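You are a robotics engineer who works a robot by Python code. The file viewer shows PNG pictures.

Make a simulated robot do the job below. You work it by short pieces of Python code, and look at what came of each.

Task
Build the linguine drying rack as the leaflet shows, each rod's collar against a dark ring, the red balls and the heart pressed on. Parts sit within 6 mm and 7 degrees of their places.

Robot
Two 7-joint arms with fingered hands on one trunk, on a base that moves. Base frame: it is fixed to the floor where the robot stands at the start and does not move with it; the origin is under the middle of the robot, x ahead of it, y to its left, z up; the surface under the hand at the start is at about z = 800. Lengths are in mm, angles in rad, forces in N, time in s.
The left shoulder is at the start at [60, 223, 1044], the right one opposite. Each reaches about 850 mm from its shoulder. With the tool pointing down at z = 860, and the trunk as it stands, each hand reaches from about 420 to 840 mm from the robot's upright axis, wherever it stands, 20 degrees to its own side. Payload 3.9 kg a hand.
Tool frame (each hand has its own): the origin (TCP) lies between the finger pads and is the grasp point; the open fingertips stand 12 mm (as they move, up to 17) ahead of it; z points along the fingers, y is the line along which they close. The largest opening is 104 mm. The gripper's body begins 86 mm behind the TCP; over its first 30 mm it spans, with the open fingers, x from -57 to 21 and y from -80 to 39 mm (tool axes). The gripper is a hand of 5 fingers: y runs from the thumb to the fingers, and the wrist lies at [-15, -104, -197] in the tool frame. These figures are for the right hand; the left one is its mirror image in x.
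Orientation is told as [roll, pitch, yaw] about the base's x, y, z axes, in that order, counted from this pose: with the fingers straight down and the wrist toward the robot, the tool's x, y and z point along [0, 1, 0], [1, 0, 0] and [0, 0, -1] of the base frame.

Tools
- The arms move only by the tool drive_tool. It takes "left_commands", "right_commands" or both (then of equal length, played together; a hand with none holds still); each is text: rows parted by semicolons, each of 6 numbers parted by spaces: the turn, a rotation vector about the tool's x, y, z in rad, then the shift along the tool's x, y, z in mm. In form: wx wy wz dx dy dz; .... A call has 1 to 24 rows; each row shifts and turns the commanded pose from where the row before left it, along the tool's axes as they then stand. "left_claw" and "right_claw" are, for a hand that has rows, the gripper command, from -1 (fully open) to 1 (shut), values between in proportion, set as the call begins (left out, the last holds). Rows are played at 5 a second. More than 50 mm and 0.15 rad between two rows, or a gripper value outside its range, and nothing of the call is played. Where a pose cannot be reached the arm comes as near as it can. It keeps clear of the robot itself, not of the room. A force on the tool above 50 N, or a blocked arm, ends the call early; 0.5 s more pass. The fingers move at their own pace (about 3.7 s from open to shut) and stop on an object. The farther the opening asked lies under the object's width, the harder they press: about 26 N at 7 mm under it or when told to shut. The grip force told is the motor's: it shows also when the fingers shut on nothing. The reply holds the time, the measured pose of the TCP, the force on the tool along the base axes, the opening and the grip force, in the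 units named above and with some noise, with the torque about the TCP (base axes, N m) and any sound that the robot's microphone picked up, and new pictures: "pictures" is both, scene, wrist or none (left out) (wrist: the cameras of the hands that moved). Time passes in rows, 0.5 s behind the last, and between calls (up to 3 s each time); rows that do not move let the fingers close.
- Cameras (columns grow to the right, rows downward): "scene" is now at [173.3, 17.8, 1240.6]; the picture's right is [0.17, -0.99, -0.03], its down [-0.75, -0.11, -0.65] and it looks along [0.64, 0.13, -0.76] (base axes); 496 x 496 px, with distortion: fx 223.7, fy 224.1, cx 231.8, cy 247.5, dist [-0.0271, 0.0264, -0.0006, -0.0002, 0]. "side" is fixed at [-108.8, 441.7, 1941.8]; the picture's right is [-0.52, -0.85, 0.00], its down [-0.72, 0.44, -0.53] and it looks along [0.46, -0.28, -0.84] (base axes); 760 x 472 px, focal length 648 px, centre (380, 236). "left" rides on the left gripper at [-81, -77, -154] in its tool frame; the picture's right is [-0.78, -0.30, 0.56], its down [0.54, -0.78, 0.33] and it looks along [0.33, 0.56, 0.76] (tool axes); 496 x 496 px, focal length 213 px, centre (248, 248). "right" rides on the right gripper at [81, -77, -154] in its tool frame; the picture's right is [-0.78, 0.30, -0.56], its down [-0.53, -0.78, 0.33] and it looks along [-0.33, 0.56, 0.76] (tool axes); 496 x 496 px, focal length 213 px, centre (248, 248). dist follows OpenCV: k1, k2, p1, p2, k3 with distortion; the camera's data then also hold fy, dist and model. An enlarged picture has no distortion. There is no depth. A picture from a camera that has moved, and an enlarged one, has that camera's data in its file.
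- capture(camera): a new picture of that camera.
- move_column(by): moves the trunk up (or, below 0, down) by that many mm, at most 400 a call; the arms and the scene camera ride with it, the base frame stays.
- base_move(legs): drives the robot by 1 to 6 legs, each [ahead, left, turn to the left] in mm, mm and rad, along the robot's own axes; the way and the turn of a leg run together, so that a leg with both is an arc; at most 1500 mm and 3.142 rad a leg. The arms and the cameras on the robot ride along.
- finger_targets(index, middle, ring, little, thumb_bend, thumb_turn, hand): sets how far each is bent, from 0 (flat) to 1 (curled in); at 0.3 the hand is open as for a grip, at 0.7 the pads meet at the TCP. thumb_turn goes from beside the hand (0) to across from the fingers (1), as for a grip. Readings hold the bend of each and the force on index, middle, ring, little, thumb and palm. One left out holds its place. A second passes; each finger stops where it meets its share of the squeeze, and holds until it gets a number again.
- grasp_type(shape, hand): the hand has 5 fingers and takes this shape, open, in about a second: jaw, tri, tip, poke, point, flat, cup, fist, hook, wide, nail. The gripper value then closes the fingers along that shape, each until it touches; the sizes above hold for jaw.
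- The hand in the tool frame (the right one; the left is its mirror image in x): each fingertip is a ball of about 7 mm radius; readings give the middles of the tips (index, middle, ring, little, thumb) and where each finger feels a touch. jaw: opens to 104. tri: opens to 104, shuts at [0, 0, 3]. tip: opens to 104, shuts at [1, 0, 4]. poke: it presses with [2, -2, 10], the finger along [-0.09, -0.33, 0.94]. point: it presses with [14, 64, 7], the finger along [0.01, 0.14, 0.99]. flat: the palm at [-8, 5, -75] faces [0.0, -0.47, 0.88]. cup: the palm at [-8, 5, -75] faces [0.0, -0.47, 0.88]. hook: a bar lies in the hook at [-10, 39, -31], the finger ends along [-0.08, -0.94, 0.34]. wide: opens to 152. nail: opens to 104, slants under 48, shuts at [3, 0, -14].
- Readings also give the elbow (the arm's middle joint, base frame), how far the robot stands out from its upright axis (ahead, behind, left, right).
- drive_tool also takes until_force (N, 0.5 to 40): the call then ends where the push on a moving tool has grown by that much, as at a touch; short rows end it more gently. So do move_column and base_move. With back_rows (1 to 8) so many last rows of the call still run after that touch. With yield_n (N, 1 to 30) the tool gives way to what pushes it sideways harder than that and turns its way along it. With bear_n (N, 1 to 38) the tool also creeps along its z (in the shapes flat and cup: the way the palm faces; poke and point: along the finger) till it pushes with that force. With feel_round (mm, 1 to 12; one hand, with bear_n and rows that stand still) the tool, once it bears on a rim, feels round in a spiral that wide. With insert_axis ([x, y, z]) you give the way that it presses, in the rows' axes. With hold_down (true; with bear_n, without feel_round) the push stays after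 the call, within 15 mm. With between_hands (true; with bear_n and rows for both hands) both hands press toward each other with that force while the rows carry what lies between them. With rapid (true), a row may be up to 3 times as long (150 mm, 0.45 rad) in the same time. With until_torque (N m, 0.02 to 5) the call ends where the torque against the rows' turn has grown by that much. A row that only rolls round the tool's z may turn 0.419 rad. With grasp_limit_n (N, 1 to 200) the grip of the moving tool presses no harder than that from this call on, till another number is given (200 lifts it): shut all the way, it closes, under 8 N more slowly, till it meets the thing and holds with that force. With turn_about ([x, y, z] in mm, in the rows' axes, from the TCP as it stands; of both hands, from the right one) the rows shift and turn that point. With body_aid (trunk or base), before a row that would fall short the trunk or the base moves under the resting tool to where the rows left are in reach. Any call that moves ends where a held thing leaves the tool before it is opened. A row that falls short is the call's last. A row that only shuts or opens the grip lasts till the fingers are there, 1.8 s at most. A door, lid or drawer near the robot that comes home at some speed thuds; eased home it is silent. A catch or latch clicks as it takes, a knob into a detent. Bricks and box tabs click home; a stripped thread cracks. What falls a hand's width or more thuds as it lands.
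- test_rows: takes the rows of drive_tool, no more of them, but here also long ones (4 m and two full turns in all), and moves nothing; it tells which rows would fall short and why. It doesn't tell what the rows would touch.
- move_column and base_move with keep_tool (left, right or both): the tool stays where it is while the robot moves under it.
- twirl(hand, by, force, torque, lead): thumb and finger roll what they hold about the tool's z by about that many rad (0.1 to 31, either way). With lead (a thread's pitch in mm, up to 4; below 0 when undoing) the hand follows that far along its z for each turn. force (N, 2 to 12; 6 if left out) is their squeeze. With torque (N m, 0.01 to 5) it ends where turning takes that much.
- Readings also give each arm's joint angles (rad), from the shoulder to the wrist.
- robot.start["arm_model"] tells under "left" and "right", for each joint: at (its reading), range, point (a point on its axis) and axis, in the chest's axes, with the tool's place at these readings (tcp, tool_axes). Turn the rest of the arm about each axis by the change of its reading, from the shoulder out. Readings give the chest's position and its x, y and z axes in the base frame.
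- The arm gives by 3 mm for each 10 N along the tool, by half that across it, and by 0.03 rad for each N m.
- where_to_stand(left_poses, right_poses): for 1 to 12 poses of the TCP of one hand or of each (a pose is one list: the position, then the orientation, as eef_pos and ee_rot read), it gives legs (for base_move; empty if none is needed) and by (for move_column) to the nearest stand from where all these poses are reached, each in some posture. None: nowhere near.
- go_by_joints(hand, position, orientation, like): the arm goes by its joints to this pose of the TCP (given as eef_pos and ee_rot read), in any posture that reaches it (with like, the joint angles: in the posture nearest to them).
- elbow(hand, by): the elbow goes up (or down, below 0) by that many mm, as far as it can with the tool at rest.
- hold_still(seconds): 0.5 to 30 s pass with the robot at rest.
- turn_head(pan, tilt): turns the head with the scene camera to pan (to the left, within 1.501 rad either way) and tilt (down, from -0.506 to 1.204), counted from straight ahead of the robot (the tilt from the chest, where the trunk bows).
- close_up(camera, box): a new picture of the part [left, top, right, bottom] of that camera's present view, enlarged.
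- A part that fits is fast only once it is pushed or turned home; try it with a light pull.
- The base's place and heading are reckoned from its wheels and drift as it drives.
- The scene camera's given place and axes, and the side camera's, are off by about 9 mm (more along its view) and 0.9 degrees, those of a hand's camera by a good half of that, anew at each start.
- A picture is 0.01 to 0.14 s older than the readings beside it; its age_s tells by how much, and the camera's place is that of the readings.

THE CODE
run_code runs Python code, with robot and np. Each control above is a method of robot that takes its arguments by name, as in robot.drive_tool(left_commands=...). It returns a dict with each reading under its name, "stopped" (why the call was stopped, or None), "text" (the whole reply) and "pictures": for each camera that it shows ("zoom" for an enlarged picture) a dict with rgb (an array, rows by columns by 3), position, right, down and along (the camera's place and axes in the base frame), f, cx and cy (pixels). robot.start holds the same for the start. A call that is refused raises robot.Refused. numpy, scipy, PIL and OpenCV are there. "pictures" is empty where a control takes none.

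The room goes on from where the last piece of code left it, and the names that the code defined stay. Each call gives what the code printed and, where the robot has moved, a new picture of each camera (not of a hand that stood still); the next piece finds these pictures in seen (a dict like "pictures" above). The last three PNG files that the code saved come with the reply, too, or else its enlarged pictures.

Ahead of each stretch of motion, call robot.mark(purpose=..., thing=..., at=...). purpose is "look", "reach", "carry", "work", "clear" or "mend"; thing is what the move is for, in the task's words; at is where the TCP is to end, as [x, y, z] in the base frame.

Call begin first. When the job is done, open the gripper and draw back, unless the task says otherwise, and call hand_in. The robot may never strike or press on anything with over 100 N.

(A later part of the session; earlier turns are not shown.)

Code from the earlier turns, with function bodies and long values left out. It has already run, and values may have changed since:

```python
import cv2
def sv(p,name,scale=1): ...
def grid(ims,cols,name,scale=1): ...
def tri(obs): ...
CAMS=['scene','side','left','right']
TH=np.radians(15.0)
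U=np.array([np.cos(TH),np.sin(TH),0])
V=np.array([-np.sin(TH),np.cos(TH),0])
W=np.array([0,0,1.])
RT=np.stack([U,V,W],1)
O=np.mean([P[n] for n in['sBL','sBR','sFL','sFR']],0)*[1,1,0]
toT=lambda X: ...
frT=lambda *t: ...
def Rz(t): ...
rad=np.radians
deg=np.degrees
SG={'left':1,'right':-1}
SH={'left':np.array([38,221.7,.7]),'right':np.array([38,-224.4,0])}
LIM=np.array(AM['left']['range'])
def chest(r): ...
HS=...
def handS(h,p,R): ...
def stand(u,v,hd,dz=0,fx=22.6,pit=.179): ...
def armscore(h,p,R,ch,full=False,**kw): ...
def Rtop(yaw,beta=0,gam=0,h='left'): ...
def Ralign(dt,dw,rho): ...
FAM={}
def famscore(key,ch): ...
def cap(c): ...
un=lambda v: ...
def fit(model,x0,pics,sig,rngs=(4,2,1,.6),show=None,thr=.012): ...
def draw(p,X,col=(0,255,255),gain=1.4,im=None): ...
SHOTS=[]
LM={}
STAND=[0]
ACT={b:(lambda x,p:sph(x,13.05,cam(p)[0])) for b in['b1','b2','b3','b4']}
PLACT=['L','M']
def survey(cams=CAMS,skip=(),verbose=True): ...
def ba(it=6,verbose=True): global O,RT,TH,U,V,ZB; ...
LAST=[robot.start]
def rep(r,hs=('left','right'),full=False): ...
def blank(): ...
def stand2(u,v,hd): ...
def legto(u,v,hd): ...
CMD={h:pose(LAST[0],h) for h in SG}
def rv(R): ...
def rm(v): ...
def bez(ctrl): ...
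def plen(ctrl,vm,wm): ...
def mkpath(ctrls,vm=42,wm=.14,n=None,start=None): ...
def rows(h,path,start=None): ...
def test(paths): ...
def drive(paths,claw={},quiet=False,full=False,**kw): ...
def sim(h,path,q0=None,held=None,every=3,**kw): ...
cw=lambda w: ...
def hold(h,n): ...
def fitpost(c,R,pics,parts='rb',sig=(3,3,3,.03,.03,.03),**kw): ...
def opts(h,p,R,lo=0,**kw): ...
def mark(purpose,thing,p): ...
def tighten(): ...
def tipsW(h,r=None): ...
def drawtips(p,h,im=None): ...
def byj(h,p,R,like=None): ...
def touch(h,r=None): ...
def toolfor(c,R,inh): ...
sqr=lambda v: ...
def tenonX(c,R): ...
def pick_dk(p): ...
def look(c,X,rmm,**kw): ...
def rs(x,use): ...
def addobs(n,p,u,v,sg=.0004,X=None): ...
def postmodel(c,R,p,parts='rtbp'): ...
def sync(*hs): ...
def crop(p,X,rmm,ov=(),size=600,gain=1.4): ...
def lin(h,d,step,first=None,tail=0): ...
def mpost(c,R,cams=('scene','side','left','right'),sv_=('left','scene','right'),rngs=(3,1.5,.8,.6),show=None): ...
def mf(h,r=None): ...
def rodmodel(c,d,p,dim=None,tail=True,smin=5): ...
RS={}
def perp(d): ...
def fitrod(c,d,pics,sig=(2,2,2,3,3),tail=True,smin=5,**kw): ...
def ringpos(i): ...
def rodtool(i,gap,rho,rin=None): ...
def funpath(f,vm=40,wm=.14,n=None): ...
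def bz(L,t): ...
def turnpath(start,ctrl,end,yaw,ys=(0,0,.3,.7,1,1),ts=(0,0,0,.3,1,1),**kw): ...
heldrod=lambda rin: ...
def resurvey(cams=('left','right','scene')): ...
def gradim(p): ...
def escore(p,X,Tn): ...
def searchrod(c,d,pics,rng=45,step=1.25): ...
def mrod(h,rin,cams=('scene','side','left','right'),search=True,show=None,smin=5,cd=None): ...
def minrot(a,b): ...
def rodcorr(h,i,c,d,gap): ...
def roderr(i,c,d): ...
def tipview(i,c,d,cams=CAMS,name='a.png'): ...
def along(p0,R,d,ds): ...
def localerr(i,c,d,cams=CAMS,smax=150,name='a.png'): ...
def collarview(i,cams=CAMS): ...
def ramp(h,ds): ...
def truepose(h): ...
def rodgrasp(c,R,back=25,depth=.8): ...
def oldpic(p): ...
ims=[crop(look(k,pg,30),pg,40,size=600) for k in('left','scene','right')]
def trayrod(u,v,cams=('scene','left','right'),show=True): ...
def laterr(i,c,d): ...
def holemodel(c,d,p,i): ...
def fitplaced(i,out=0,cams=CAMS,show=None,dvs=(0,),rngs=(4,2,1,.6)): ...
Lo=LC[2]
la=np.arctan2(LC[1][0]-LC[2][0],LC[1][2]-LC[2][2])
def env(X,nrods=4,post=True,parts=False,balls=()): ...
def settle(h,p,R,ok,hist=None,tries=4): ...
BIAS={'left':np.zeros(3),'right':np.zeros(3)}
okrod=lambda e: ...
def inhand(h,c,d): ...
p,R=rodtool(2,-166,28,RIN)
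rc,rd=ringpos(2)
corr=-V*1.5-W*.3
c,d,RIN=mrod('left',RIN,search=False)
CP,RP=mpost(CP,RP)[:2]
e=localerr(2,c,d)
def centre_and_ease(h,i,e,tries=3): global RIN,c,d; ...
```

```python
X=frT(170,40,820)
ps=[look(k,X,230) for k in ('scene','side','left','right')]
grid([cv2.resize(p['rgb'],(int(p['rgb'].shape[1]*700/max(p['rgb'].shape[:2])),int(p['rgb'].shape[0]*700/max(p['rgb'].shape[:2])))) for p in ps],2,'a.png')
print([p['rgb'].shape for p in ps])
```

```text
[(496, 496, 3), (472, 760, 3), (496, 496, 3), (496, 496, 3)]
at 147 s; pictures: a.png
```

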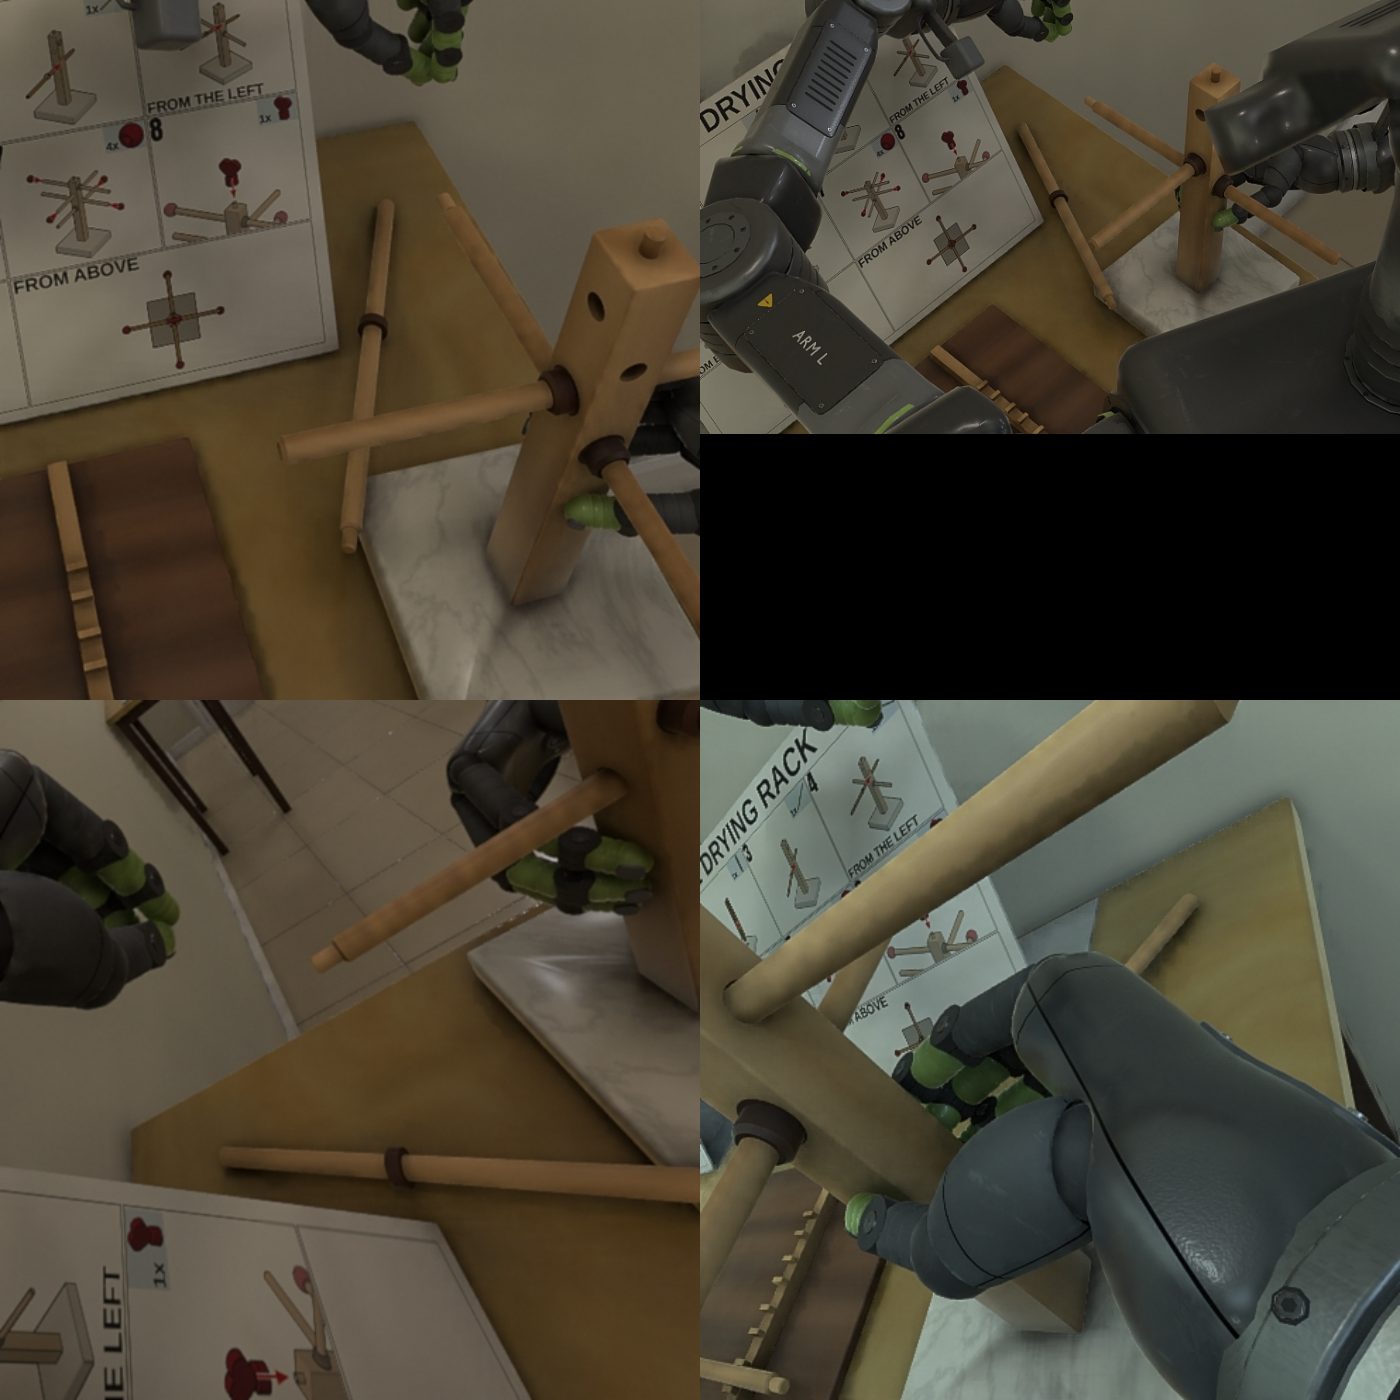

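```python
k=496/700;k2=760/700
tail=tri([(ps[0],385*k,204*k),(ps[1],(1023-700)*k2,126*k2),(ps[2],222*k,(1158-700)*k),(ps[3],(1192-700)*k,(898-700)*k)])
col=tri([(ps[0],374*k,324*k),(ps[1],(1057-700)*k2,194*k2),(ps[2],397*k,(1167-700)*k)])
tip=tri([(ps[0],348*k,549*k),(ps[1],(1113-700)*k2,307*k2)])
print(tail,col,tip)
```

```text
(array([898.05, -66.77, 805.93]), [1.5937351225080276, 1.2013403581320312, 0.3606552686292337, 1.1552871846128578]) (array([770.76, -39.39, 828.45]), [1.9034963473195723, 2.0834691571470785, 0.5422617145511828]) (array([606.13,  -5.91, 842.49]), [0.08210198720327404, 0.08210198720300625])
at 147 s; pictures: none, as the robot has not moved
```

```python
dF=un(tip[0]-tail[0]);cF=tail[0]+dF*132.5
resurvey()
pics=[look(k,[cF-dF*135,cF+dF*168],15) for k in ('scene','side','left')]
cF,dF=fitrod(cF,dF,pics,sig=(4,4,4,5,5),rngs=(5,3,1.5,.8,.6),show='a.png');print(toT(cF),dF@RT,fit.q,'tail',toT(cF-dF*132.5),'tip',toT(cF+dF*166))
print(Lo,la,deg(la))
ims=[]
for k in ('scene','side'):
    X=cF+dF*135;p=look(k,X,50);ims.append(crop(p,X,48,size=600,gain=1.6))
X=cF;p=look('left',X,60);ims.append(crop(p,X,58,size=600,gain=1.8))
grid(ims,3,'b.png')
```

```text
Traceback (most recent call last):
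  File "code96", line 4, in <module>
    cF,dF=fitrod(cF,dF,pics,sig=(4,4,4,5,5),rngs=(5,3,1.5,.8,.6),show='a.png');print(toT(cF),dF@RT,fit.q,'tail',toT(cF-dF*132.5),'tip',toT(cF+dF*166))
          ~~~~~~^^^^^^^^^^^^^^^^^^^^^^^^^^^^^^^^^^^^^^^^^^^^^^^^^^^^^^^^^^^^^^
  File "code36", line 26, in fitrod
    x=fit(lambda x,p:rodmodel(*g(x),p,tail=tail,smin=smin),np.zeros(5),pics,sig,**kw);return g(x)
  File "code15", line 68, in fit
    for p in pics: show.append(draw(p,model(x,p)[0]))
                   ^^^^^^^^^^^
AttributeError: 'str' object has no attribute 'append'
at 147 s; pictures: 2162_zoom.png, 2164_zoom.png, 2166_zoom.png
```

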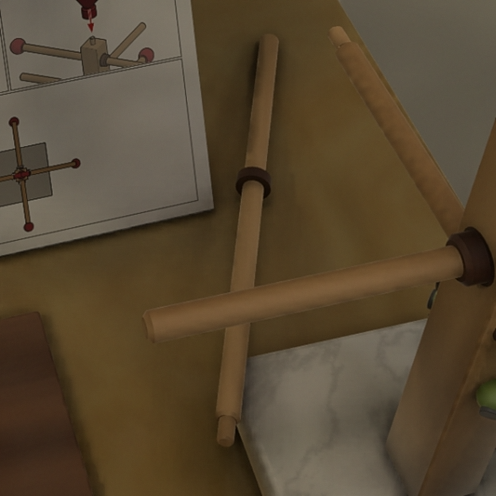

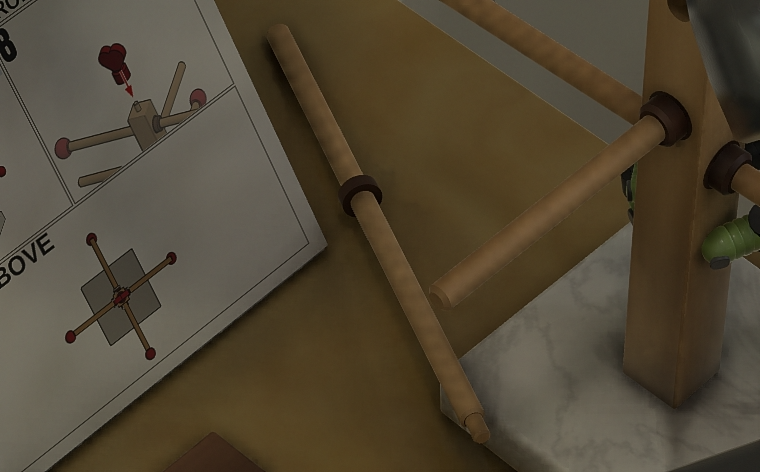

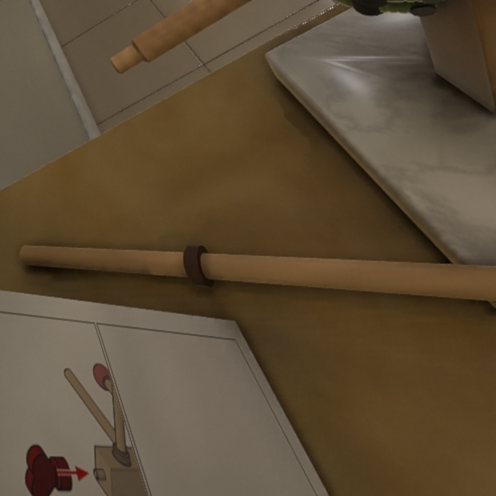

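```python
sh=[]
dF=un(tip[0]-tail[0]);cF=tail[0]+dF*132.5
cF,dF=fitrod(cF,dF,pics,sig=(4,4,4,5,5),rngs=(5,3,1.5,.8,.6),show=sh);print(toT(cF),dF@RT,fit.q,'tail',toT(cF-dF*132.5),'tip',toT(cF+dF*166))
print(Lo,la,deg(la))
grid(sh,3,'a.png')
```

```text
[177.94  18.5  820.52] [-0.89  0.44  0.11] (363, 0.15) tail [295.65 -40.39 805.34] tip [ 30.46  92.29 839.55]
[178.42  42.25 803.06] 0.5238569781569116 30.014793916867987
at 147 s; pictures: none, as the robot has not moved
```

```python
ch=chest(LAST[0]);print('shoulders',[toT(ch[0]+ch[1]@SH[h]) for h in('left','right')],LIM.T)
def chdz(dz,u=-354,v=280,hd=-23.6):
    t=dz/195;return stand(u,v,hd,dz,22.6-48*t,.179-.173*t)
print(toT(chdz(192)[0]),toT(ch[0]))
dt=un(np.array([-1,0,.05]))
def fgrasp(s,rho,z0=3.5):
    R=Ralign(dt,un(dF*[1,1,0]),rho);R=minrot(un(dF*[1,1,0]),dF)@R
    return cF+dF*s-R@[0,0,z0],R
for s in(-25,15,30,45,60,75):
    for rho in(-25,-15,-5,5):
        p,R=fgrasp(s,rho);X,r_=handS('left',p,R);D={k:round((v-r_).min()) for k,v in env(X,nrods=2,parts=True).items() if k in('leaf','rod1','rod2','table','base','post')}
        print(s,rho,D,[round(armscore('left',p,R,c_,nrods=2)[0]) for c_ in(ch,chdz(140),chdz(100),chdz(50),chdz(192,-330,200,-30))])
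print(list(FAM))
```

```text
shoulders [array([-255.84,  475.5 , 1242.21]), array([-435.49,   67.17, 1241.38])] [[-1.15 -0.4  -2.57  0.03 -2.86 -2.01 -3.  ]
 [ 2.97  2.57  2.57  2.51  2.86  2.01  3.  ]]
[-376.04  291.16 1241.3 ] [-379.9   287.87 1241.7 ]
-25 -25 {'table': -3, 'leaf': 13, 'base': 84, 'post': 117, 'rod1': 21, 'rod2': 126} [-100, -100, -100, -100, -100]
-25 -15 {'table': 1, 'leaf': -4, 'base': 87, 'post': 137, 'rod1': 46, 'rod2': 140} [-100, -100, -100, -100, -10]
-25 -5 {'table': 6, 'leaf': -26, 'base': 91, 'post': 149, 'rod1': 64, 'rod2': 153} [-100, -100, -100, -100, -31]
-25 5 {'table': 8, 'leaf': -47, 'base': 97, 'post': 152, 'rod1': 69, 'rod2': 166} [-100, -100, -100, -100, -52]
15 -25 {'table': 1, 'leaf': 13, 'base': 49, 'post': 86, 'rod1': 18, 'rod2': 90} [-100, -100, -100, -13, 39]
15 -15 {'table': 6, 'leaf': 11, 'base': 53, 'post': 109, 'rod1': 30, 'rod2': 104} [-100, -100, -100, 22, 22]
15 -5 {'table': 11, 'leaf': 7, 'base': 59, 'post': 112, 'rod1': 40, 'rod2': 117} [-100, -100, 1, 2, 2]
15 5 {'table': 13, 'leaf': -14, 'base': 65, 'post': 116, 'rod1': 47, 'rod2': 130} [-100, -100, -19, -19, -19]
30 -25 {'table': 3, 'leaf': 25, 'base': 36, 'post': 76, 'rod1': 5, 'rod2': 77} [-100, -100, -100, 32, 32]
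30 -15 {'table': 8, 'leaf': 23, 'base': 41, 'post': 96, 'rod1': 21, 'rod2': 91} [-100, -100, 24, 34, 34]
30 -5 {'table': 12, 'leaf': 20, 'base': 48, 'post': 99, 'rod1': 35, 'rod2': 104} [-100, -100, 15, 15, 15]
30 5 {'table': 15, 'leaf': -1, 'base': 53, 'post': 103, 'rod1': 43, 'rod2': 117} [-100, -6, -6, -6, -6]
45 -25 {'table': 5, 'leaf': 37, 'base': 24, 'post': 68, 'rod1': -5, 'rod2': 64} [-100, -100, 28, 28, 28]
45 -15 {'table': 9, 'leaf': 35, 'base': 30, 'post': 83, 'rod1': 15, 'rod2': 78} [-100, 15, 46, 46, 46]
45 -5 {'table': 14, 'leaf': 32, 'base': 37, 'post': 86, 'rod1': 31, 'rod2': 91} [-100, 27, 27, 27, 27]
45 5 {'table': 16, 'leaf': 11, 'base': 41, 'post': 89, 'rod1': 42, 'rod2': 103} [-100, 6, 6, 6, 6]
60 -25 {'table': 6, 'leaf': 47, 'base': 13, 'post': 62, 'rod1': -9, 'rod2': 51} [-100, 24, 26, 26, 26]
60 -15 {'table': 11, 'leaf': 48, 'base': 21, 'post': 69, 'rod1': 13, 'rod2': 65} [-100, 47, 47, 47, 47]
60 -5 {'table': 16, 'leaf': 44, 'base': 26, 'post': 73, 'rod1': 29, 'rod2': 77} [-100, 39, 39, 39, 39]
60 5 {'table': 18, 'leaf': 24, 'base': 29, 'post': 76, 'rod1': 44, 'rod2': 90} [-7, 19, 19, 19, 19]
75 -25 {'table': 8, 'leaf': 54, 'base': 6, 'post': 54, 'rod1': -5, 'rod2': 39} [-100, 27, 27, 27, 27]
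75 -15 {'table': 13, 'leaf': 55, 'base': 11, 'post': 56, 'rod1': 15, 'rod2': 52} [21, 48, 48, 48, 48]
75 -5 {'table': 17, 'leaf': 55, 'base': 14, 'post': 59, 'rod1': 31, 'rod2': 64} [37, 52, 52, 52, 52]
75 5 {'table': 20, 'leaf': 36, 'base': 17, 'post': 63, 'rod1': 43, 'rod2': 78} [31, 31, 31, 31, 31]
[('rod1', 'left'), ('ball1_0', 'left'), ('ball1_30', 'left'), ('ball1_55', 'left'), ('rod2', 'left'), ('ball2_0', 'left'), ('ball2_30', 'left'), ('ball2_55', 'left'), ('rod3', 'left'), ('ball3_0', 'left'), ('ball3_30', 'left'), ('ball3_55', 'left'), ('rod4', 'left'), ('ball4_0', 'left'), ('ball4_30', 'left'), ('ball4_55', 'left'), ('rod1', 'right'), ('ball1_0', 'right'), ('ball1_30', 'right'), ('ball1_55', 'right'), ('rod2', 'right'), ('ball2_0', 'right'), ('ball2_30', 'right'), ('ball2_55', 'right'), ('rod3', 'right'), ('ball3_0', 'right'), ('ball3_30', 'right'), ('ball3_55', 'right'), ('rod4', 'right'), ('ball4_0', 'right'), ('ball4_30', 'right'), ('ball4_55', 'right'), ('postpick', 'left'), ('rodpick', 'left'), ('rodpick', 'right'), ('hold', 'right'), ('heart', 'left'), ('bpick55', 'left'), ('bpick55', 'right'), ('bpick0', 'left'), ('bpick0', 'right'), ('rodpick2', 'right')]
at 147 s; pictures: none, as the robot has not moved
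```

```python
keys=[('rodpick','right'),('rodpick2','right'),('rod4','right'),('ball4_0','left'),('ball4_30','left'),('ball2_0','right'),('ball2_30','right'),('ball3_0','right'),('ball3_30','right'),('ball1_55','left'),('heart','left'),('bpick0','left'),('bpick55','left'),('bpick0','right'),('hold','right')]
for k in keys:
    par,ps_,kw=FAM[k][0];print(k,len(FAM[k]),[toT(p).round().tolist() for p,R in ps_])
    print('    ',[(lambda b:(round(b[0]),b[1]))(famscore(k,c_)) for c_ in(ch,chdz(140),chdz(100),chdz(50),chdz(192,-330,200,-30),chdz(140,-340,230,-24))])
```

```text
('rodpick', 'right') 1 [[-53.0, 409.0, 817.0]]
     [(13, 0), (12, 0), (6, 0), (-5, 0), (-26, 0), (-9, 0)]
('rodpick2', 'right') 6 [[-53.0, 409.0, 817.0]]
     [(27, (-15, 0)), (28, (-15, 0)), (25, (-15, -10)), (17, (-15, -10)), (-7, (-15, -10)), (10, (-15, -10))]
('rod4', 'right') 13 [[2.0, -271.0, 1060.0], [2.0, -96.0, 1060.0]]
     [(93, -45), (81, -45), (71, -45), (63, -60), (78, -45), (72, -45)]
('ball4_0', 'left') 18 [[2.0, 162.0, 1060.0]]
     [(115, -140), (90, -120), (75, -120), (61, -100), (82, -140), (75, -120)]
('ball4_30', 'left') 17 [[2.0, 162.0, 1060.0]]
     [(115, -140), (105, -140), (96, -160), (80, -140), (98, -180), (94, -160)]
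('ball2_0', 'right') 18 [[2.0, -174.0, 1000.0]]
     [(82, -60), (84, -40), (90, -40), (94, -40), (108, -20), (101, -40)]
('ball2_30', 'right') 17 [[2.0, -174.0, 1000.0]]
     [(121, -20), (133, -40), (142, -40), (147, -40), (154, -40), (158, -40)]
('ball3_0', 'right') 18 [[-166.0, -6.0, 1030.0]]
     [(55, 160), (26, 160), (5, 160), (-18, 140), (29, 140), (10, 140)]
('ball3_30', 'right') 17 [[-166.0, -6.0, 1030.0]]
     [(74, -140), (44, -160), (23, -160), (-2, -180), (61, -160), (35, -140)]
('ball1_55', 'left') 8 [[170.0, -6.0, 969.0]]
     [(-100, None), (-100, None), (-100, None), (-100, None), (37, -20), (16, 0)]
('heart', 'left') 2 [[-98.0, 427.0, 835.0], [2.0, -6.0, 1150.0]]
     [(12, -30), (-15, -30), (-34, -30), (-56, -30), (9, -30), (-5, -30)]
('bpick0', 'left') 3 [[-102.0, 366.0, 808.0]]
     [(30, -90), (2, -90), (-16, -90), (-37, -90), (23, -90), (0, -90)]
('bpick55', 'left') 4 [[-100.0, 478.0, 808.0]]
     [(64, -90), (37, -120), (37, -120), (20, -120), (83, -90), (51, -90)]
('bpick0', 'right') 3 [[-93.0, 316.0, 808.0]]
     [(47, 90), (47, 90), (47, 90), (31, 90), (18, 90), (34, 90)]
('hold', 'right') 2 [[2.0, -6.0, 918.0]]
     [(87, 0), (87, 0), (87, 0), (87, 0), (87, 0), (87, 0)]
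at 147 s; pictures: none, as the robot has not moved
```

```python
rinF=(np.array([38,0,2.]),dt)
FAM[('fallen','left')]=[((s,rho),[fgrasp(s,rho)],dict(nrods=2)) for s in(38,) for rho in(-10,)]
FAM[('rod3b','left')]=[(rho,[rodtool(2,16,rho,rinF),rodtool(2,-100,rho,rinF),rodtool(2,95,rho,rinF)],dict(nrods=2)) for rho in(0,15,30,45)]
FAM[('rodpick3','right')]=[(g,[(frT(-56,320,830),Rtop(0,-3,g,'right'))],dict(nrods=3)) for g in(-10,0,10)]
FAM[('b1','right')]=[(y,[(LM['b1'],Rtop(y,0,0,'right'))],{}) for y in(0,30,60,90)]
keys=[('fallen','left'),('rod3b','left'),('rodpick3','right'),('rod4','right'),('ball4_0','left'),('ball2_0','right'),('ball3_0','right'),('ball3_30','right'),('ball1_55','left'),('heart','left'),('bpick0','left'),('bpick55','left'),('bpick0','right'),('b1','right'),('hold','right')]
print([k[0] for k in keys]);res=[]
for u in(-370,-350,-330):
    for v in(160,190,220):
        for hd in(-16,-24,-32):
            c_=chdz(192,u-3,v-3,hd);s_=[round(famscore(k,c_)[0]) for k in keys];print(u,v,hd,s_)
p=cap('scene');sv(draw(p,np.array([frT(-354,280,0)+Rz(TH+rad(-23.6))@[260*np.cos(a),260*np.sin(a),z] for a in np.linspace(-1.6,1.6,30) for z in(250,)])),'a.png',2)
```

```text
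['fallen', 'rod3b', 'rodpick3', 'rod4', 'ball4_0', 'ball2_0', 'ball3_0', 'ball3_30', 'ball1_55', 'heart', 'bpick0', 'bpick55', 'bpick0', 'b1', 'hold']
-370 160 -16 [-5, 64, 8, 69, 110, 134, 14, 41, -100, 42, 53, 96, 24, 35, 87]
-370 160 -24 [31, 74, 5, 86, 110, 125, 23, 46, -100, 40, 46, 96, 22, 30, 87]
-370 160 -32 [31, 74, -8, 101, 99, 113, 36, 54, 22, 25, 42, 71, 19, 24, 87]
-370 190 -16 [-100, 59, 16, 70, 118, 120, 23, 57, -100, 33, 49, 86, 35, 43, 87]
-370 190 -24 [31, 74, 15, 88, 113, 111, 34, 62, -100, 32, 41, 89, 30, 32, 87]
-370 190 -32 [31, 74, 5, 99, 99, 104, 42, 69, 16, 35, 35, 77, 30, 38, 87]
-370 220 -16 [-100, 38, 29, 73, 125, 110, 35, 60, -100, 26, 46, 77, 38, 52, 87]
-370 220 -24 [-16, 73, 22, 92, 115, 99, 40, 65, -100, 25, 37, 79, 29, 39, 87]
-370 220 -32 [31, 74, 17, 98, 100, 90, 47, 73, 2, 20, 31, 84, 28, 43, 87]
-350 160 -16 [31, 74, 3, 70, 111, 135, 12, 38, -100, 39, 46, 95, 23, 24, 87]
-350 160 -24 [31, 74, 0, 77, 102, 127, 16, 43, 16, 34, 40, 94, 19, 21, 87]
-350 160 -32 [31, 74, -5, 92, 89, 117, 22, 49, 39, 20, 36, 66, 14, 11, 87]
-350 190 -16 [3, 73, 14, 69, 118, 123, 18, 49, -100, 30, 42, 85, 22, 29, 87]
-350 190 -24 [31, 74, 10, 76, 102, 115, 22, 59, 6, 30, 35, 88, 19, 30, 87]
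-350 190 -32 [31, 74, 6, 95, 89, 106, 35, 64, 27, 33, 30, 73, 23, 23, 87]
-350 220 -16 [-100, 64, 22, 67, 120, 112, 33, 57, -100, 23, 39, 76, 32, 34, 87]
-350 220 -24 [31, 74, 18, 80, 104, 104, 37, 62, -100, 22, 31, 79, 30, 35, 87]
-350 220 -32 [31, 74, 15, 98, 90, 96, 43, 69, 16, 14, 25, 81, 26, 39, 87]
-330 160 -16 [31, 74, 0, 70, 106, 135, 11, 20, 7, 36, 40, 95, 19, 13, 87]
-330 160 -24 [31, 74, -6, 74, 92, 128, 14, 39, 31, 29, 34, 89, 13, 17, 87]
-330 160 -32 [31, 69, -8, 80, 80, 121, 19, 46, 39, 16, 32, 62, 2, 10, 87]
-330 190 -16 [31, 74, 9, 66, 107, 125, 22, 36, -100, 28, 35, 84, 23, 21, 87]
-330 190 -24 [31, 74, 3, 71, 93, 118, 18, 49, 16, 24, 29, 89, 19, 20, 87]
-330 190 -32 [31, 74, 1, 83, 80, 108, 23, 61, 39, 8, 25, 69, 15, 18, 87]
-330 220 -16 [-1, 74, 22, 62, 110, 113, 32, 55, -100, 21, 32, 75, 35, 27, 87]
-330 220 -24 [31, 74, 12, 69, 94, 107, 35, 59, 16, 19, 25, 79, 29, 27, 87]
-330 220 -32 [31, 74, 12, 87, 81, 97, 40, 65, 26, 24, 20, 78, 26, 28, 87]
at 147 s; pictures: a.png
```

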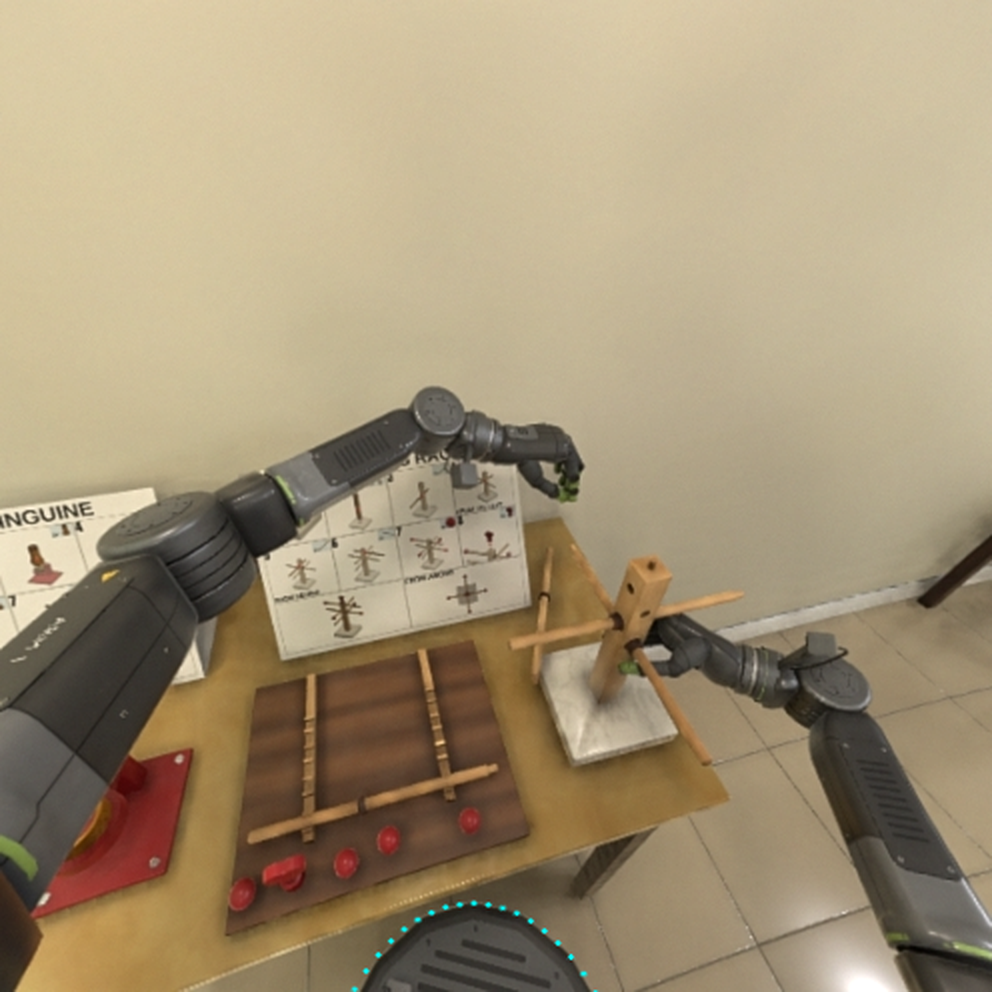

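```python
print(BIAS,list(ACT),PLACT,len(SHOTS),legto(-345,215,-33))
```

```text
{'left': array([0., 0., 0.]), 'right': array([0., 0., 0.])} ['b1', 'b2', 'b3', 'b4'] ['L', 'M'] 168 [35.9, -49.7, -0.1642]
at 147 s; pictures: none, as the robot has not moved
```

```python
keepT=dict(CP=toT(CP),RP=RT.T@RP,cF=toT(cF),dF=dF@RT);O_old=O.copy()
mark('mend','third rod',fgrasp(38,-10)[0])
r=robot.grasp_type(shape='tri',hand='left');rep(r,['left'],True);print(r['left_bend'])
r=drive({'right':hold('right',1)},claw={'right':cw(50)})
r=robot.base_move(legs=[legto(-345,215,-33)],keep_tool='both');rep(r);print(r['robot x, y, heading'],r['chest position'])
sync('left','right');STAND[0]+=1
survey();tighten();ba()
```

```text
t 148.4 stopped: None []
left T [ 191.77    3.85 1041.8 ] rot [-0.04 -0.49 -1.4 ] F [-0.19  0.05 -0.2 ] M [-0.01 -0.02  0.  ] w 96.9 g 0.0 
   q [1.309, 0.349, -1.292, 1.025, 2.157, -0.775, -1.0] ff [0.0, 0.0, 0.0, 0.0, 0.1, 0.0]
   tips [[-7.6, 53.0, 4.3], [9.7, 56.7, 4.9], [24.2, -9.0, -52.8], [34.8, -10.4, -58.1], [-0.2, -54.8, 2.6]] []
[0.33, 0.31, 0.94, 0.94, 0.36, 0.98]
right err T [1.34 1.08 2.13] deg [-1.16 -2.4  -0.43]
t 150.6 stopped: None []
right T [ -1.76  -0.52 933.4 ] rot [ 1.41 -0.04  0.26] F [-0.95 -0.06 -0.3 ] M [-0.01  0.   -0.02] w 49.1 g 0.0 
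   q [0.276, 0.354, -0.106, 1.367, 1.822, -1.3, -0.058] ff [0.1, 0.0, 0.0, 0.0, 0.1, 0.1]
t 153.1 stopped: None []
left T [ 191.4    2.5 1042.8] rot [-0.04 -0.49 -1.4 ] F [-0.36  0.2   0.2 ] M [-0.01 -0.02 -0.01] w 97.0 g 0.1 
   q [1.23, 0.812, -1.272, 1.454, 2.131, -0.663, -0.876] ff [0.0, 0.0, 0.0, 0.1, 0.0, 0.1]
right T [ -1.5  -1.1 933.3] rot [ 1.41 -0.04  0.25] F [-0.37 -0.21 -0.2 ] M [ 0.02 -0.01  0.01] w 48.8 g 0.1 
   q [0.319, 0.195, -0.284, 1.389, 1.71, -1.255, -0.021] ff [0.1, 0.1, 0.1, 0.0, 0.0, 0.1]
[208.7, 13.3, -0.317] [185.3, 24.0, 1242.8]
scene {'L': 22, 'M': 5} ['b1', 'b2', 'b3']
side {'L': 17, 'M': 0} ['b2', 'b3', 'b4']
left {'L': 0, 'M': 0} []
right {'L': 10, 'M': 0} ['b1', 'b2']
med res 0.28 out [('scene', 0, 'b1'), ('scene', 0, 'b1'), ('scene', 0, 'b2'), ('scene', 0, 'b3'), ('scene', 0, 'b4'), ('side', 1, 'b1'), ('side', 1, 'b1'), ('side', 1, 'b2')] shot noise 2.02 0.0038
scene [ -3.4  -11.38  11.18] [-0.68 -0.77  0.36] [-0.02  0.33 -0.08] +- [0.19 0.21 0.39]
side [ 0.51 -7.4  -1.54] [-0.09 -0.06 -0.08] [0.4  1.11 0.25] +- [0.95 0.71 2.23]
left [-1.45  0.75 -3.86] [-0.12 -0.09 -0.08] [0.01 0.05 0.08] +- [0.1  0.12 0.15]
right [ 1.78  3.84 -8.81] [-0.79 -0.11  0.18] [0.07 0.03 0.08] +- [0.18 0.14 0.19]
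S [ 602.44 -103.69  828.04] +- [0.31 0.3  0.17] TH 15.15 stands [[ 4.51 -2.39  0.41]
 [ 0.4  -1.72  0.16]]
at 157 s; pictures: scene, right, left, side, 2189_zoom.png, 2190_zoom.png, 2191_zoom.png
```

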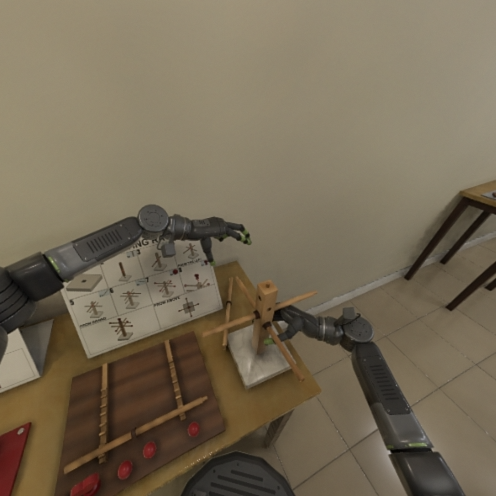

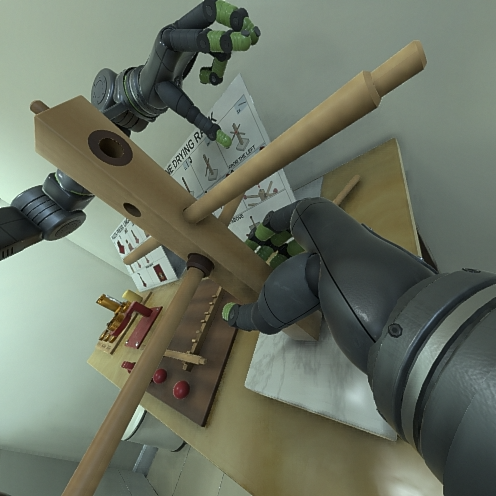

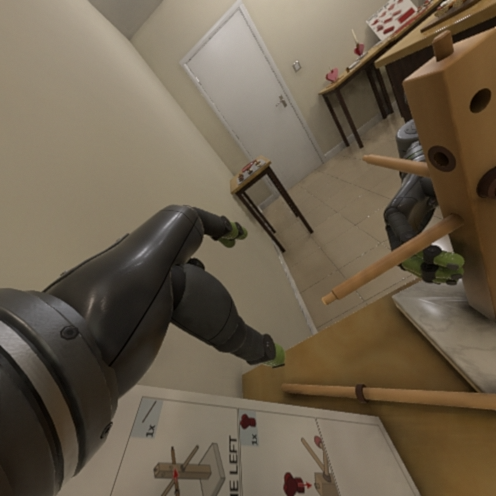

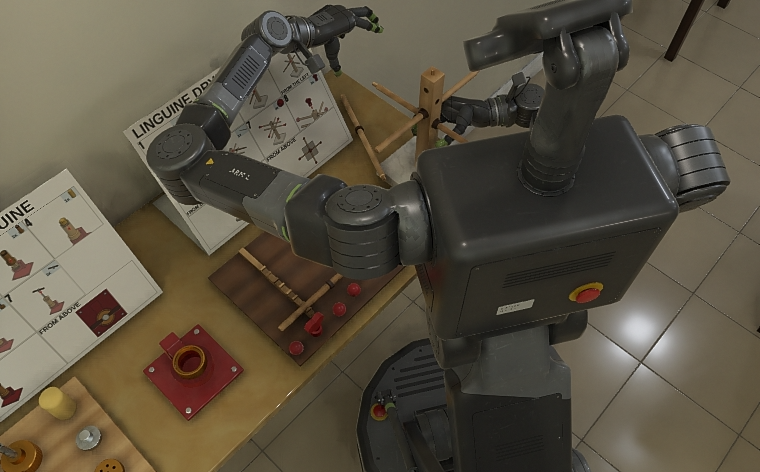

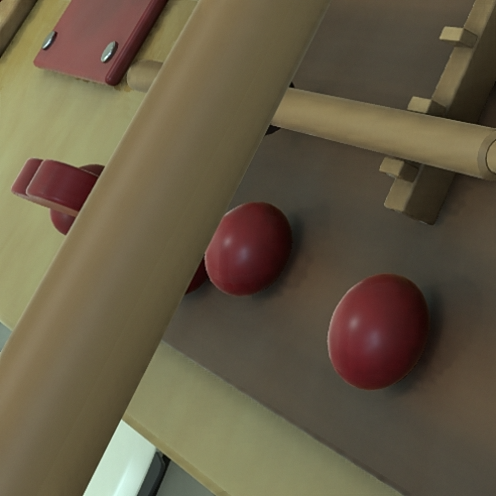

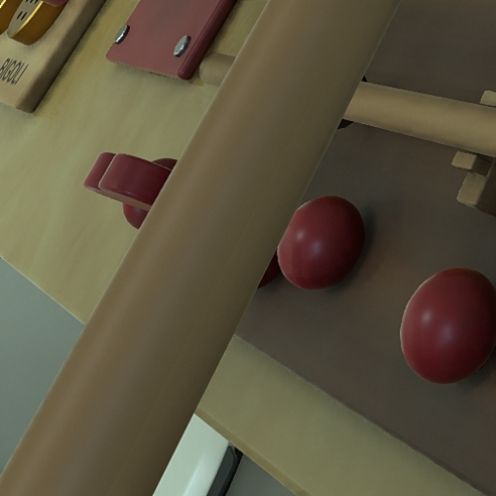

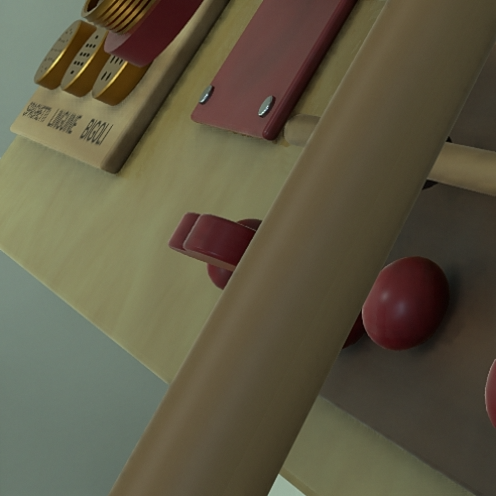

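```python
CP=frT(*keepT['CP']);RP=RT@keepT['RP'];cF=frT(*keepT['cF']);dF=RT@keepT['dF']
CP,RP=mpost(CP,RP,cams=('scene','side','right'),sv_=())
pics=[look(k,[cF-dF*135,cF+dF*168],15) for k in ('scene','side','left')]
cF,dF=fitrod(cF,dF,pics,sig=(2,2,2,2,2),rngs=(2,1.5,.8,.6));print(toT(cF),dF@RT,fit.q)
HSJ=HS.copy()
HST=np.array([s for s in HSJ if not (s[0]<-20 and s[2]>-50)]+[[-27,12,-34,12],[-41,10,-42,12],[-30,32,-45,12],[-25,-9,-53,9]])
SHAPE={'left':'tri','right':'jaw'}
def handS(h,p,R):
    H=HST if SHAPE[h]=='tri' else HSJ
    X=H[:,:3]*[-SG[h],1,1]; return p+X@R.T,H[:,3]
from scipy.optimize import minimize
def optpath(h,start,end,nc=3,held=None,ts=(0,0,.5,1,1),cap_=30,ignore=('table',),lam=.02,pre=None,post_=None,vm=36,wm=.11,yaw=0,ys=(0,0,.5,1,1),init=None,**kw):
    """bezier from start to end, inner control points tuned for clearance"""
    R0_=start[1];res_=rv((Rz(rad(yaw))@R0_).T@end[1]);tt=np.linspace(0,1,30);Rs=[Rz(rad(yaw)*bz(ys,t))@R0_@rm(res_*bz(ts,t)) for t in tt]
    Xs=np.array([handS(h,np.zeros(3),R)[0] for R in Rs]);rr=handS(h,np.zeros(3),Rs[0])[1]
    if held is not None: Xs=np.concatenate([Xs,np.array([held[0]@R.T for R in Rs])],1);rr=np.r_[rr,np.full(len(held[0]),held[1])]
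    A=[start[0]]+([start[0]+pre] if pre is not None else []);B=([end[0]+post_] if post_ is not None else [])+[end[0]]
    x0=np.array(init if init is not None else [A[-1]+(B[0]-A[-1])*(k+1)/(nc+1) for k in range(nc)]);nc=len(x0)
    Bm=np.array([bz(list(np.eye(len(A)+nc+len(B))),t) for t in tt])
    def cost(x):
        P=Bm@np.array(A+list(x.reshape(-1,3))+B);D=env(P[:,None]+Xs,parts=True,**kw)
        return sum((np.maximum(cap_-(v-rr).min(1),0)**2).sum() for k,v in D.items() if k not in ignore)/30+lam*(np.diff(P,axis=0)**2).sum()
    x=minimize(cost,x0.ravel(),method='L-BFGS-B',options=dict(eps=.05)).x.reshape(-1,3);print('ctrl',toT(x).round().tolist())
    return turnpath(start,A[1:]+list(x)+B[:-1],end,yaw,ys=ys,ts=ts,vm=vm,wm=wm)
dt=un(np.array([-1,0,.02]))
for s in (25,32,38):
  for rho in(-15,-10,-5):
    p,R=fgrasp(s,rho);X,r_=handS('left',p,R);print(s,rho,{k:round((v-r_).min()) for k,v in env(X,nrods=2,parts=True).items()},armscore('left',p,R,chest(LAST[0]),nrods=2))
G=fgrasp(34,-10,3.7);Gp=(G[0]+W*30+V*5+U*2,G[1])
pth=optpath('left',CMD['left'],Gp,nrods=2,ts=(0,.2,.6,1,1),init=[frT(195,60,1020),frT(185,70,950),frT(160,60,890)],vm=30)
sim('left',pth,nrods=2,every=1);test({'left':pth});blank()
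```

```text
post [-0.38 -0.98 -0.25] [-0.18  0.07  0.07] (510, 0.25)
[175.77  19.17 823.18] [-0.89  0.45  0.11] (357, 0.15)
25 -15 {'wall': 129, 'table': 11, 'leaf': 22, 'press': 485, 'base': 43, 'post': 97, 'rod1': 18, 'rod2': 88} (np.float64(39.135058906268654), array([ 0.83,  0.08, -0.38,  0.9 ,  0.73, -1.64, -1.15]))
25 -10 {'wall': 121, 'table': 13, 'leaf': 21, 'press': 471, 'base': 46, 'post': 99, 'rod1': 25, 'rod2': 95} (np.float64(29.616784976620806), array([ 0.86,  0.21, -0.6 ,  0.92,  1.04, -1.52, -1.1 ]))
25 -5 {'wall': 113, 'table': 16, 'leaf': 20, 'press': 457, 'base': 49, 'post': 100, 'rod1': 33, 'rod2': 101} (np.float64(19.62414605810841), array([ 0.76, -0.05,  0.06,  0.93,  0.49, -1.72, -1.36]))
32 -15 {'wall': 135, 'table': 12, 'leaf': 28, 'press': 481, 'base': 38, 'post': 91, 'rod1': 15, 'rod2': 82} (np.float64(44.90021895251448), array([ 0.81,  0.12, -0.46,  0.96,  0.81, -1.62, -1.1 ]))
32 -10 {'wall': 127, 'table': 14, 'leaf': 27, 'press': 467, 'base': 41, 'post': 92, 'rod1': 22, 'rod2': 89} (np.float64(35.38194502286659), array([ 0.76,  0.04, -0.2 ,  0.97,  0.65, -1.69, -1.21]))
32 -5 {'wall': 120, 'table': 16, 'leaf': 26, 'press': 453, 'base': 45, 'post': 94, 'rod1': 30, 'rod2': 95} (np.float64(25.389306104354233), array([ 0.73, -0.02, -0.02,  0.98,  0.58, -1.72, -1.31]))
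38 -15 {'wall': 141, 'table': 13, 'leaf': 33, 'press': 478, 'base': 33, 'post': 86, 'rod1': 13, 'rod2': 77} (np.float64(49.84178470643941), array([ 0.79,  0.13, -0.46,  1.  ,  0.81, -1.64, -1.08]))
38 -10 {'wall': 133, 'table': 15, 'leaf': 32, 'press': 464, 'base': 37, 'post': 87, 'rod1': 20, 'rod2': 83} (np.float64(40.32351077679165), array([ 0.74,  0.08, -0.28,  1.02,  0.73, -1.67, -1.17]))
38 -5 {'wall': 125, 'table': 17, 'leaf': 31, 'press': 450, 'base': 41, 'post': 89, 'rod1': 29, 'rod2': 90} (np.float64(30.330871858279295), array([ 0.71,  0.02, -0.1 ,  1.02,  0.66, -1.71, -1.26]))
ctrl [[184.0, 57.0, 981.0], [187.0, 58.0, 1015.0], [159.0, 151.0, 846.0]]
0 T [ 190.   12. 1032.] q [ 1.23  0.82 -1.28  1.44  2.14 -0.69 -0.9 ] dq 0.03 arm 87 hand rod1 60 
1 T [ 187.   32. 1013.] q [ 1.21  0.83 -1.27  1.43  2.09 -0.79 -0.91] dq 0.09 arm 80 hand rod1 46 
2 T [185.  48. 997.] q [ 1.21  0.82 -1.27  1.41  2.04 -0.88 -0.91] dq 0.10 arm 77 hand rod1 37 
3 T [182.  62. 980.] q [ 1.21  0.81 -1.28  1.39  1.99 -0.98 -0.91] dq 0.09 arm 73 hand rod1 35 
4 T [178.  75. 959.] q [ 1.21  0.78 -1.29  1.37  1.93 -1.05 -0.91] dq 0.08 arm 67 hand rod1 28 
5 T [172.  86. 934.] q [ 1.19  0.75 -1.29  1.34  1.86 -1.12 -0.92] dq 0.07 arm 60 hand rod1 33 
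6 T [166.  91. 906.] q [ 1.16  0.71 -1.31  1.3   1.8  -1.17 -0.93] dq 0.06 arm 54 hand rod1 37 
7 T [159.  87. 879.] q [ 1.14  0.64 -1.33  1.25  1.74 -1.19 -0.94] dq 0.07 arm 49 hand leaf 31 
8 T [152.  66. 862.] q [ 1.15  0.54 -1.37  1.16  1.71 -1.2  -0.94] dq 0.09 arm 47 hand rod1 26 
9 T [149.  47. 860.] q [ 1.17  0.49 -1.39  1.1   1.72 -1.2  -0.94] dq 0.06 arm 49 hand rod1 11 
10 T [148.  39. 861.] q [ 1.18  0.46 -1.39  1.07  1.72 -1.2  -0.94] dq 0.03 arm 50 hand rod1 5 
every row is in reach
left fingertips at the last pose, as now bent (base frame): [[714.0, -82.0, 847.0], [730.0, -86.0, 844.0], [765.0, -37.0, 911.0], [777.0, -40.0, 916.0], [747.0, 30.0, 869.0]]
at 163 s; pictures: scene, side, z.png
```

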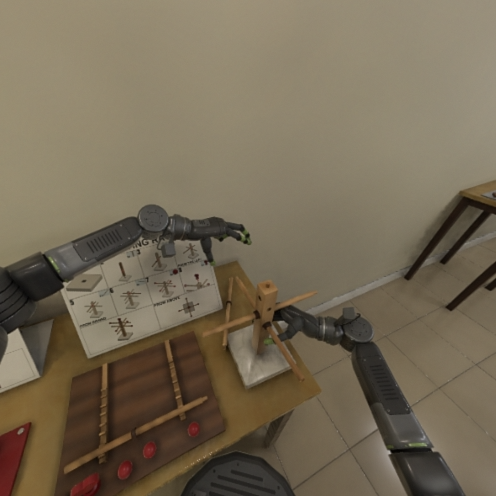

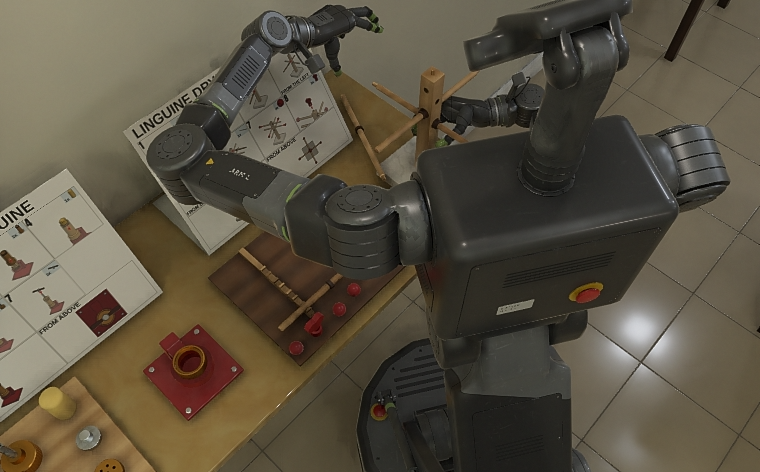

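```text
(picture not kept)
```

```python
def fitfallen(cams,show=None):
    pics=[look(k,[cF-dF*135,cF+dF*168],15) for k in cams];RS.clear()
    def g(x):
        dh=Rz(TH+np.arctan2(.444,-.888)+x[2]/160)@[1,0,0];return frT(177.5+x[0],18.5+x[1],820.7+x[3]),un(dh+W*(.114+x[4]/160))
    x=fit(lambda x,p:rodmodel(*g(x),p),np.zeros(5),pics,[2,2,2,.15,.15],rngs=(3,1.5,.8,.6),show=show);print(cams,x,fit.q);return g(x)
resurvey(CAMS)
for k in('scene','side','left'): fitfallen([k])
cF,dF=fitfallen(['scene','side'])
G=fgrasp(34,-5,3.7);Gp=(G[0]+W*22+V*6+U*3,G[1])
X,r_=handS('left',*Gp);D=env(X,nrods=2,parts=True);j=(D['rod1']-r_).argmin();print(HST[j],(D['rod1']-r_)[j])
pth=optpath('left',CMD['left'],Gp,nrods=2,ts=(0,.2,.6,1,1),init=[frT(195,60,1020),frT(185,70,950),frT(160,60,890)],vm=26,cap_=28,lam=.04)
sim('left',pth,nrods=2,every=1);test({'left':pth});blank()
```

```text
['scene'] [ 0.86  1.37 -0.07  0.01  0.01] (138, 0.14)
['side'] [ 1.08  1.31  0.02  0.01 -0.03] (144, 0.12)
['left'] [-0.99 -0.43 -0.47  0.05  0.01] (111, 0.27)
['scene', 'side'] [ 0.92  1.35 -0.05  0.02  0.04] (282, 0.14)
[  0.   0. -92.  23.] 19.016161530176078
ctrl [[187.0, 36.0, 990.0], [211.0, 91.0, 962.0], [160.0, 93.0, 882.0]]
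0 T [ 190.    9. 1033.] q [ 1.23  0.81 -1.29  1.43  2.15 -0.69 -0.91] dq 0.03 arm 86 hand rod1 60 
1 T [ 191.   24. 1013.] q [ 1.21  0.81 -1.28  1.41  2.13 -0.77 -0.94] dq 0.08 arm 75 hand rod1 48 
2 T [192.  40. 994.] q [ 1.2   0.8  -1.28  1.37  2.1  -0.86 -0.96] dq 0.09 arm 65 hand rod1 37 
3 T [191.  55. 974.] q [ 1.2   0.79 -1.28  1.33  2.06 -0.95 -0.99] dq 0.09 arm 56 hand rod1 35 
4 T [188.  66. 953.] q [ 1.19  0.76 -1.28  1.29  2.   -1.03 -1.  ] dq 0.08 arm 48 hand rod1 27 
5 T [183.  74. 930.] q [ 1.18  0.72 -1.29  1.25  1.94 -1.09 -1.01] dq 0.07 arm 41 hand rod1 26 
6 T [175.  75. 907.] q [ 1.17  0.67 -1.31  1.22  1.89 -1.14 -1.01] dq 0.06 arm 38 hand leaf 29 
7 T [165.  70. 885.] q [ 1.15  0.62 -1.33  1.17  1.84 -1.16 -1.02] dq 0.06 arm 36 hand leaf 27 
8 T [157.  58. 865.] q [ 1.14  0.55 -1.35  1.11  1.81 -1.16 -1.02] dq 0.07 arm 34 hand rod1 26 
9 T [153.  46. 854.] q [ 1.14  0.5  -1.37  1.06  1.8  -1.16 -1.03] dq 0.05 arm 32 hand rod1 20 
10 T [152.  40. 850.] q [ 1.14  0.48 -1.38  1.04  1.8  -1.15 -1.04] dq 0.03 arm 32 hand rod1 19 
every row is in reach
left fingertips at the last pose, as now bent (base frame): [[718.0, -80.0, 842.0], [734.0, -84.0, 839.0], [769.0, -30.0, 901.0], [781.0, -31.0, 905.0], [750.0, 33.0, 853.0]]
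at 173 s; pictures: scene, side, z.png
```

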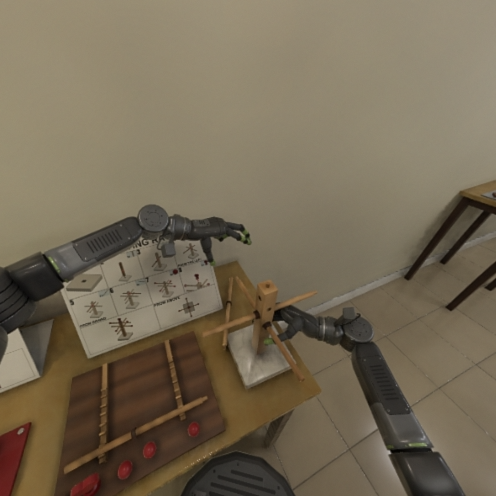

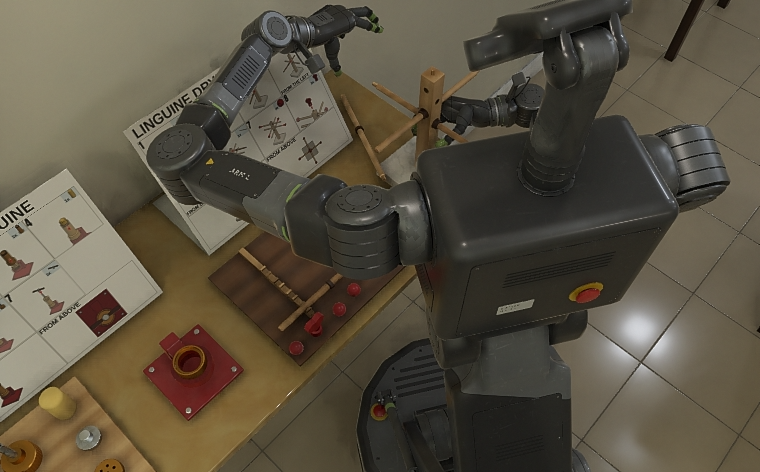

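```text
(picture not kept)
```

```python
import time
for j in range(3):
    fitfallen(['side']);r_=robot.capture(camera='side');print(r_.get('clock'),r_['text'][:200])
a=cap('side')['rgb'].astype(float);b=seen['side']['rgb'].astype(float)
sv(np.clip(np.abs(a-b)*6,0,255).astype(np.uint8),'a.png',1.5)
```

```text
['side'] [ 1.1   1.34 -0.06  0.    0.02] (141, 0.13)
None taken
['side'] [ 1.02  1.37 -0.06 -0.    0.05] (141, 0.13)
None taken
['side'] [ 1.1   1.34 -0.06  0.01  0.01] (143, 0.13)
None taken
at 177 s; pictures: a.png
```

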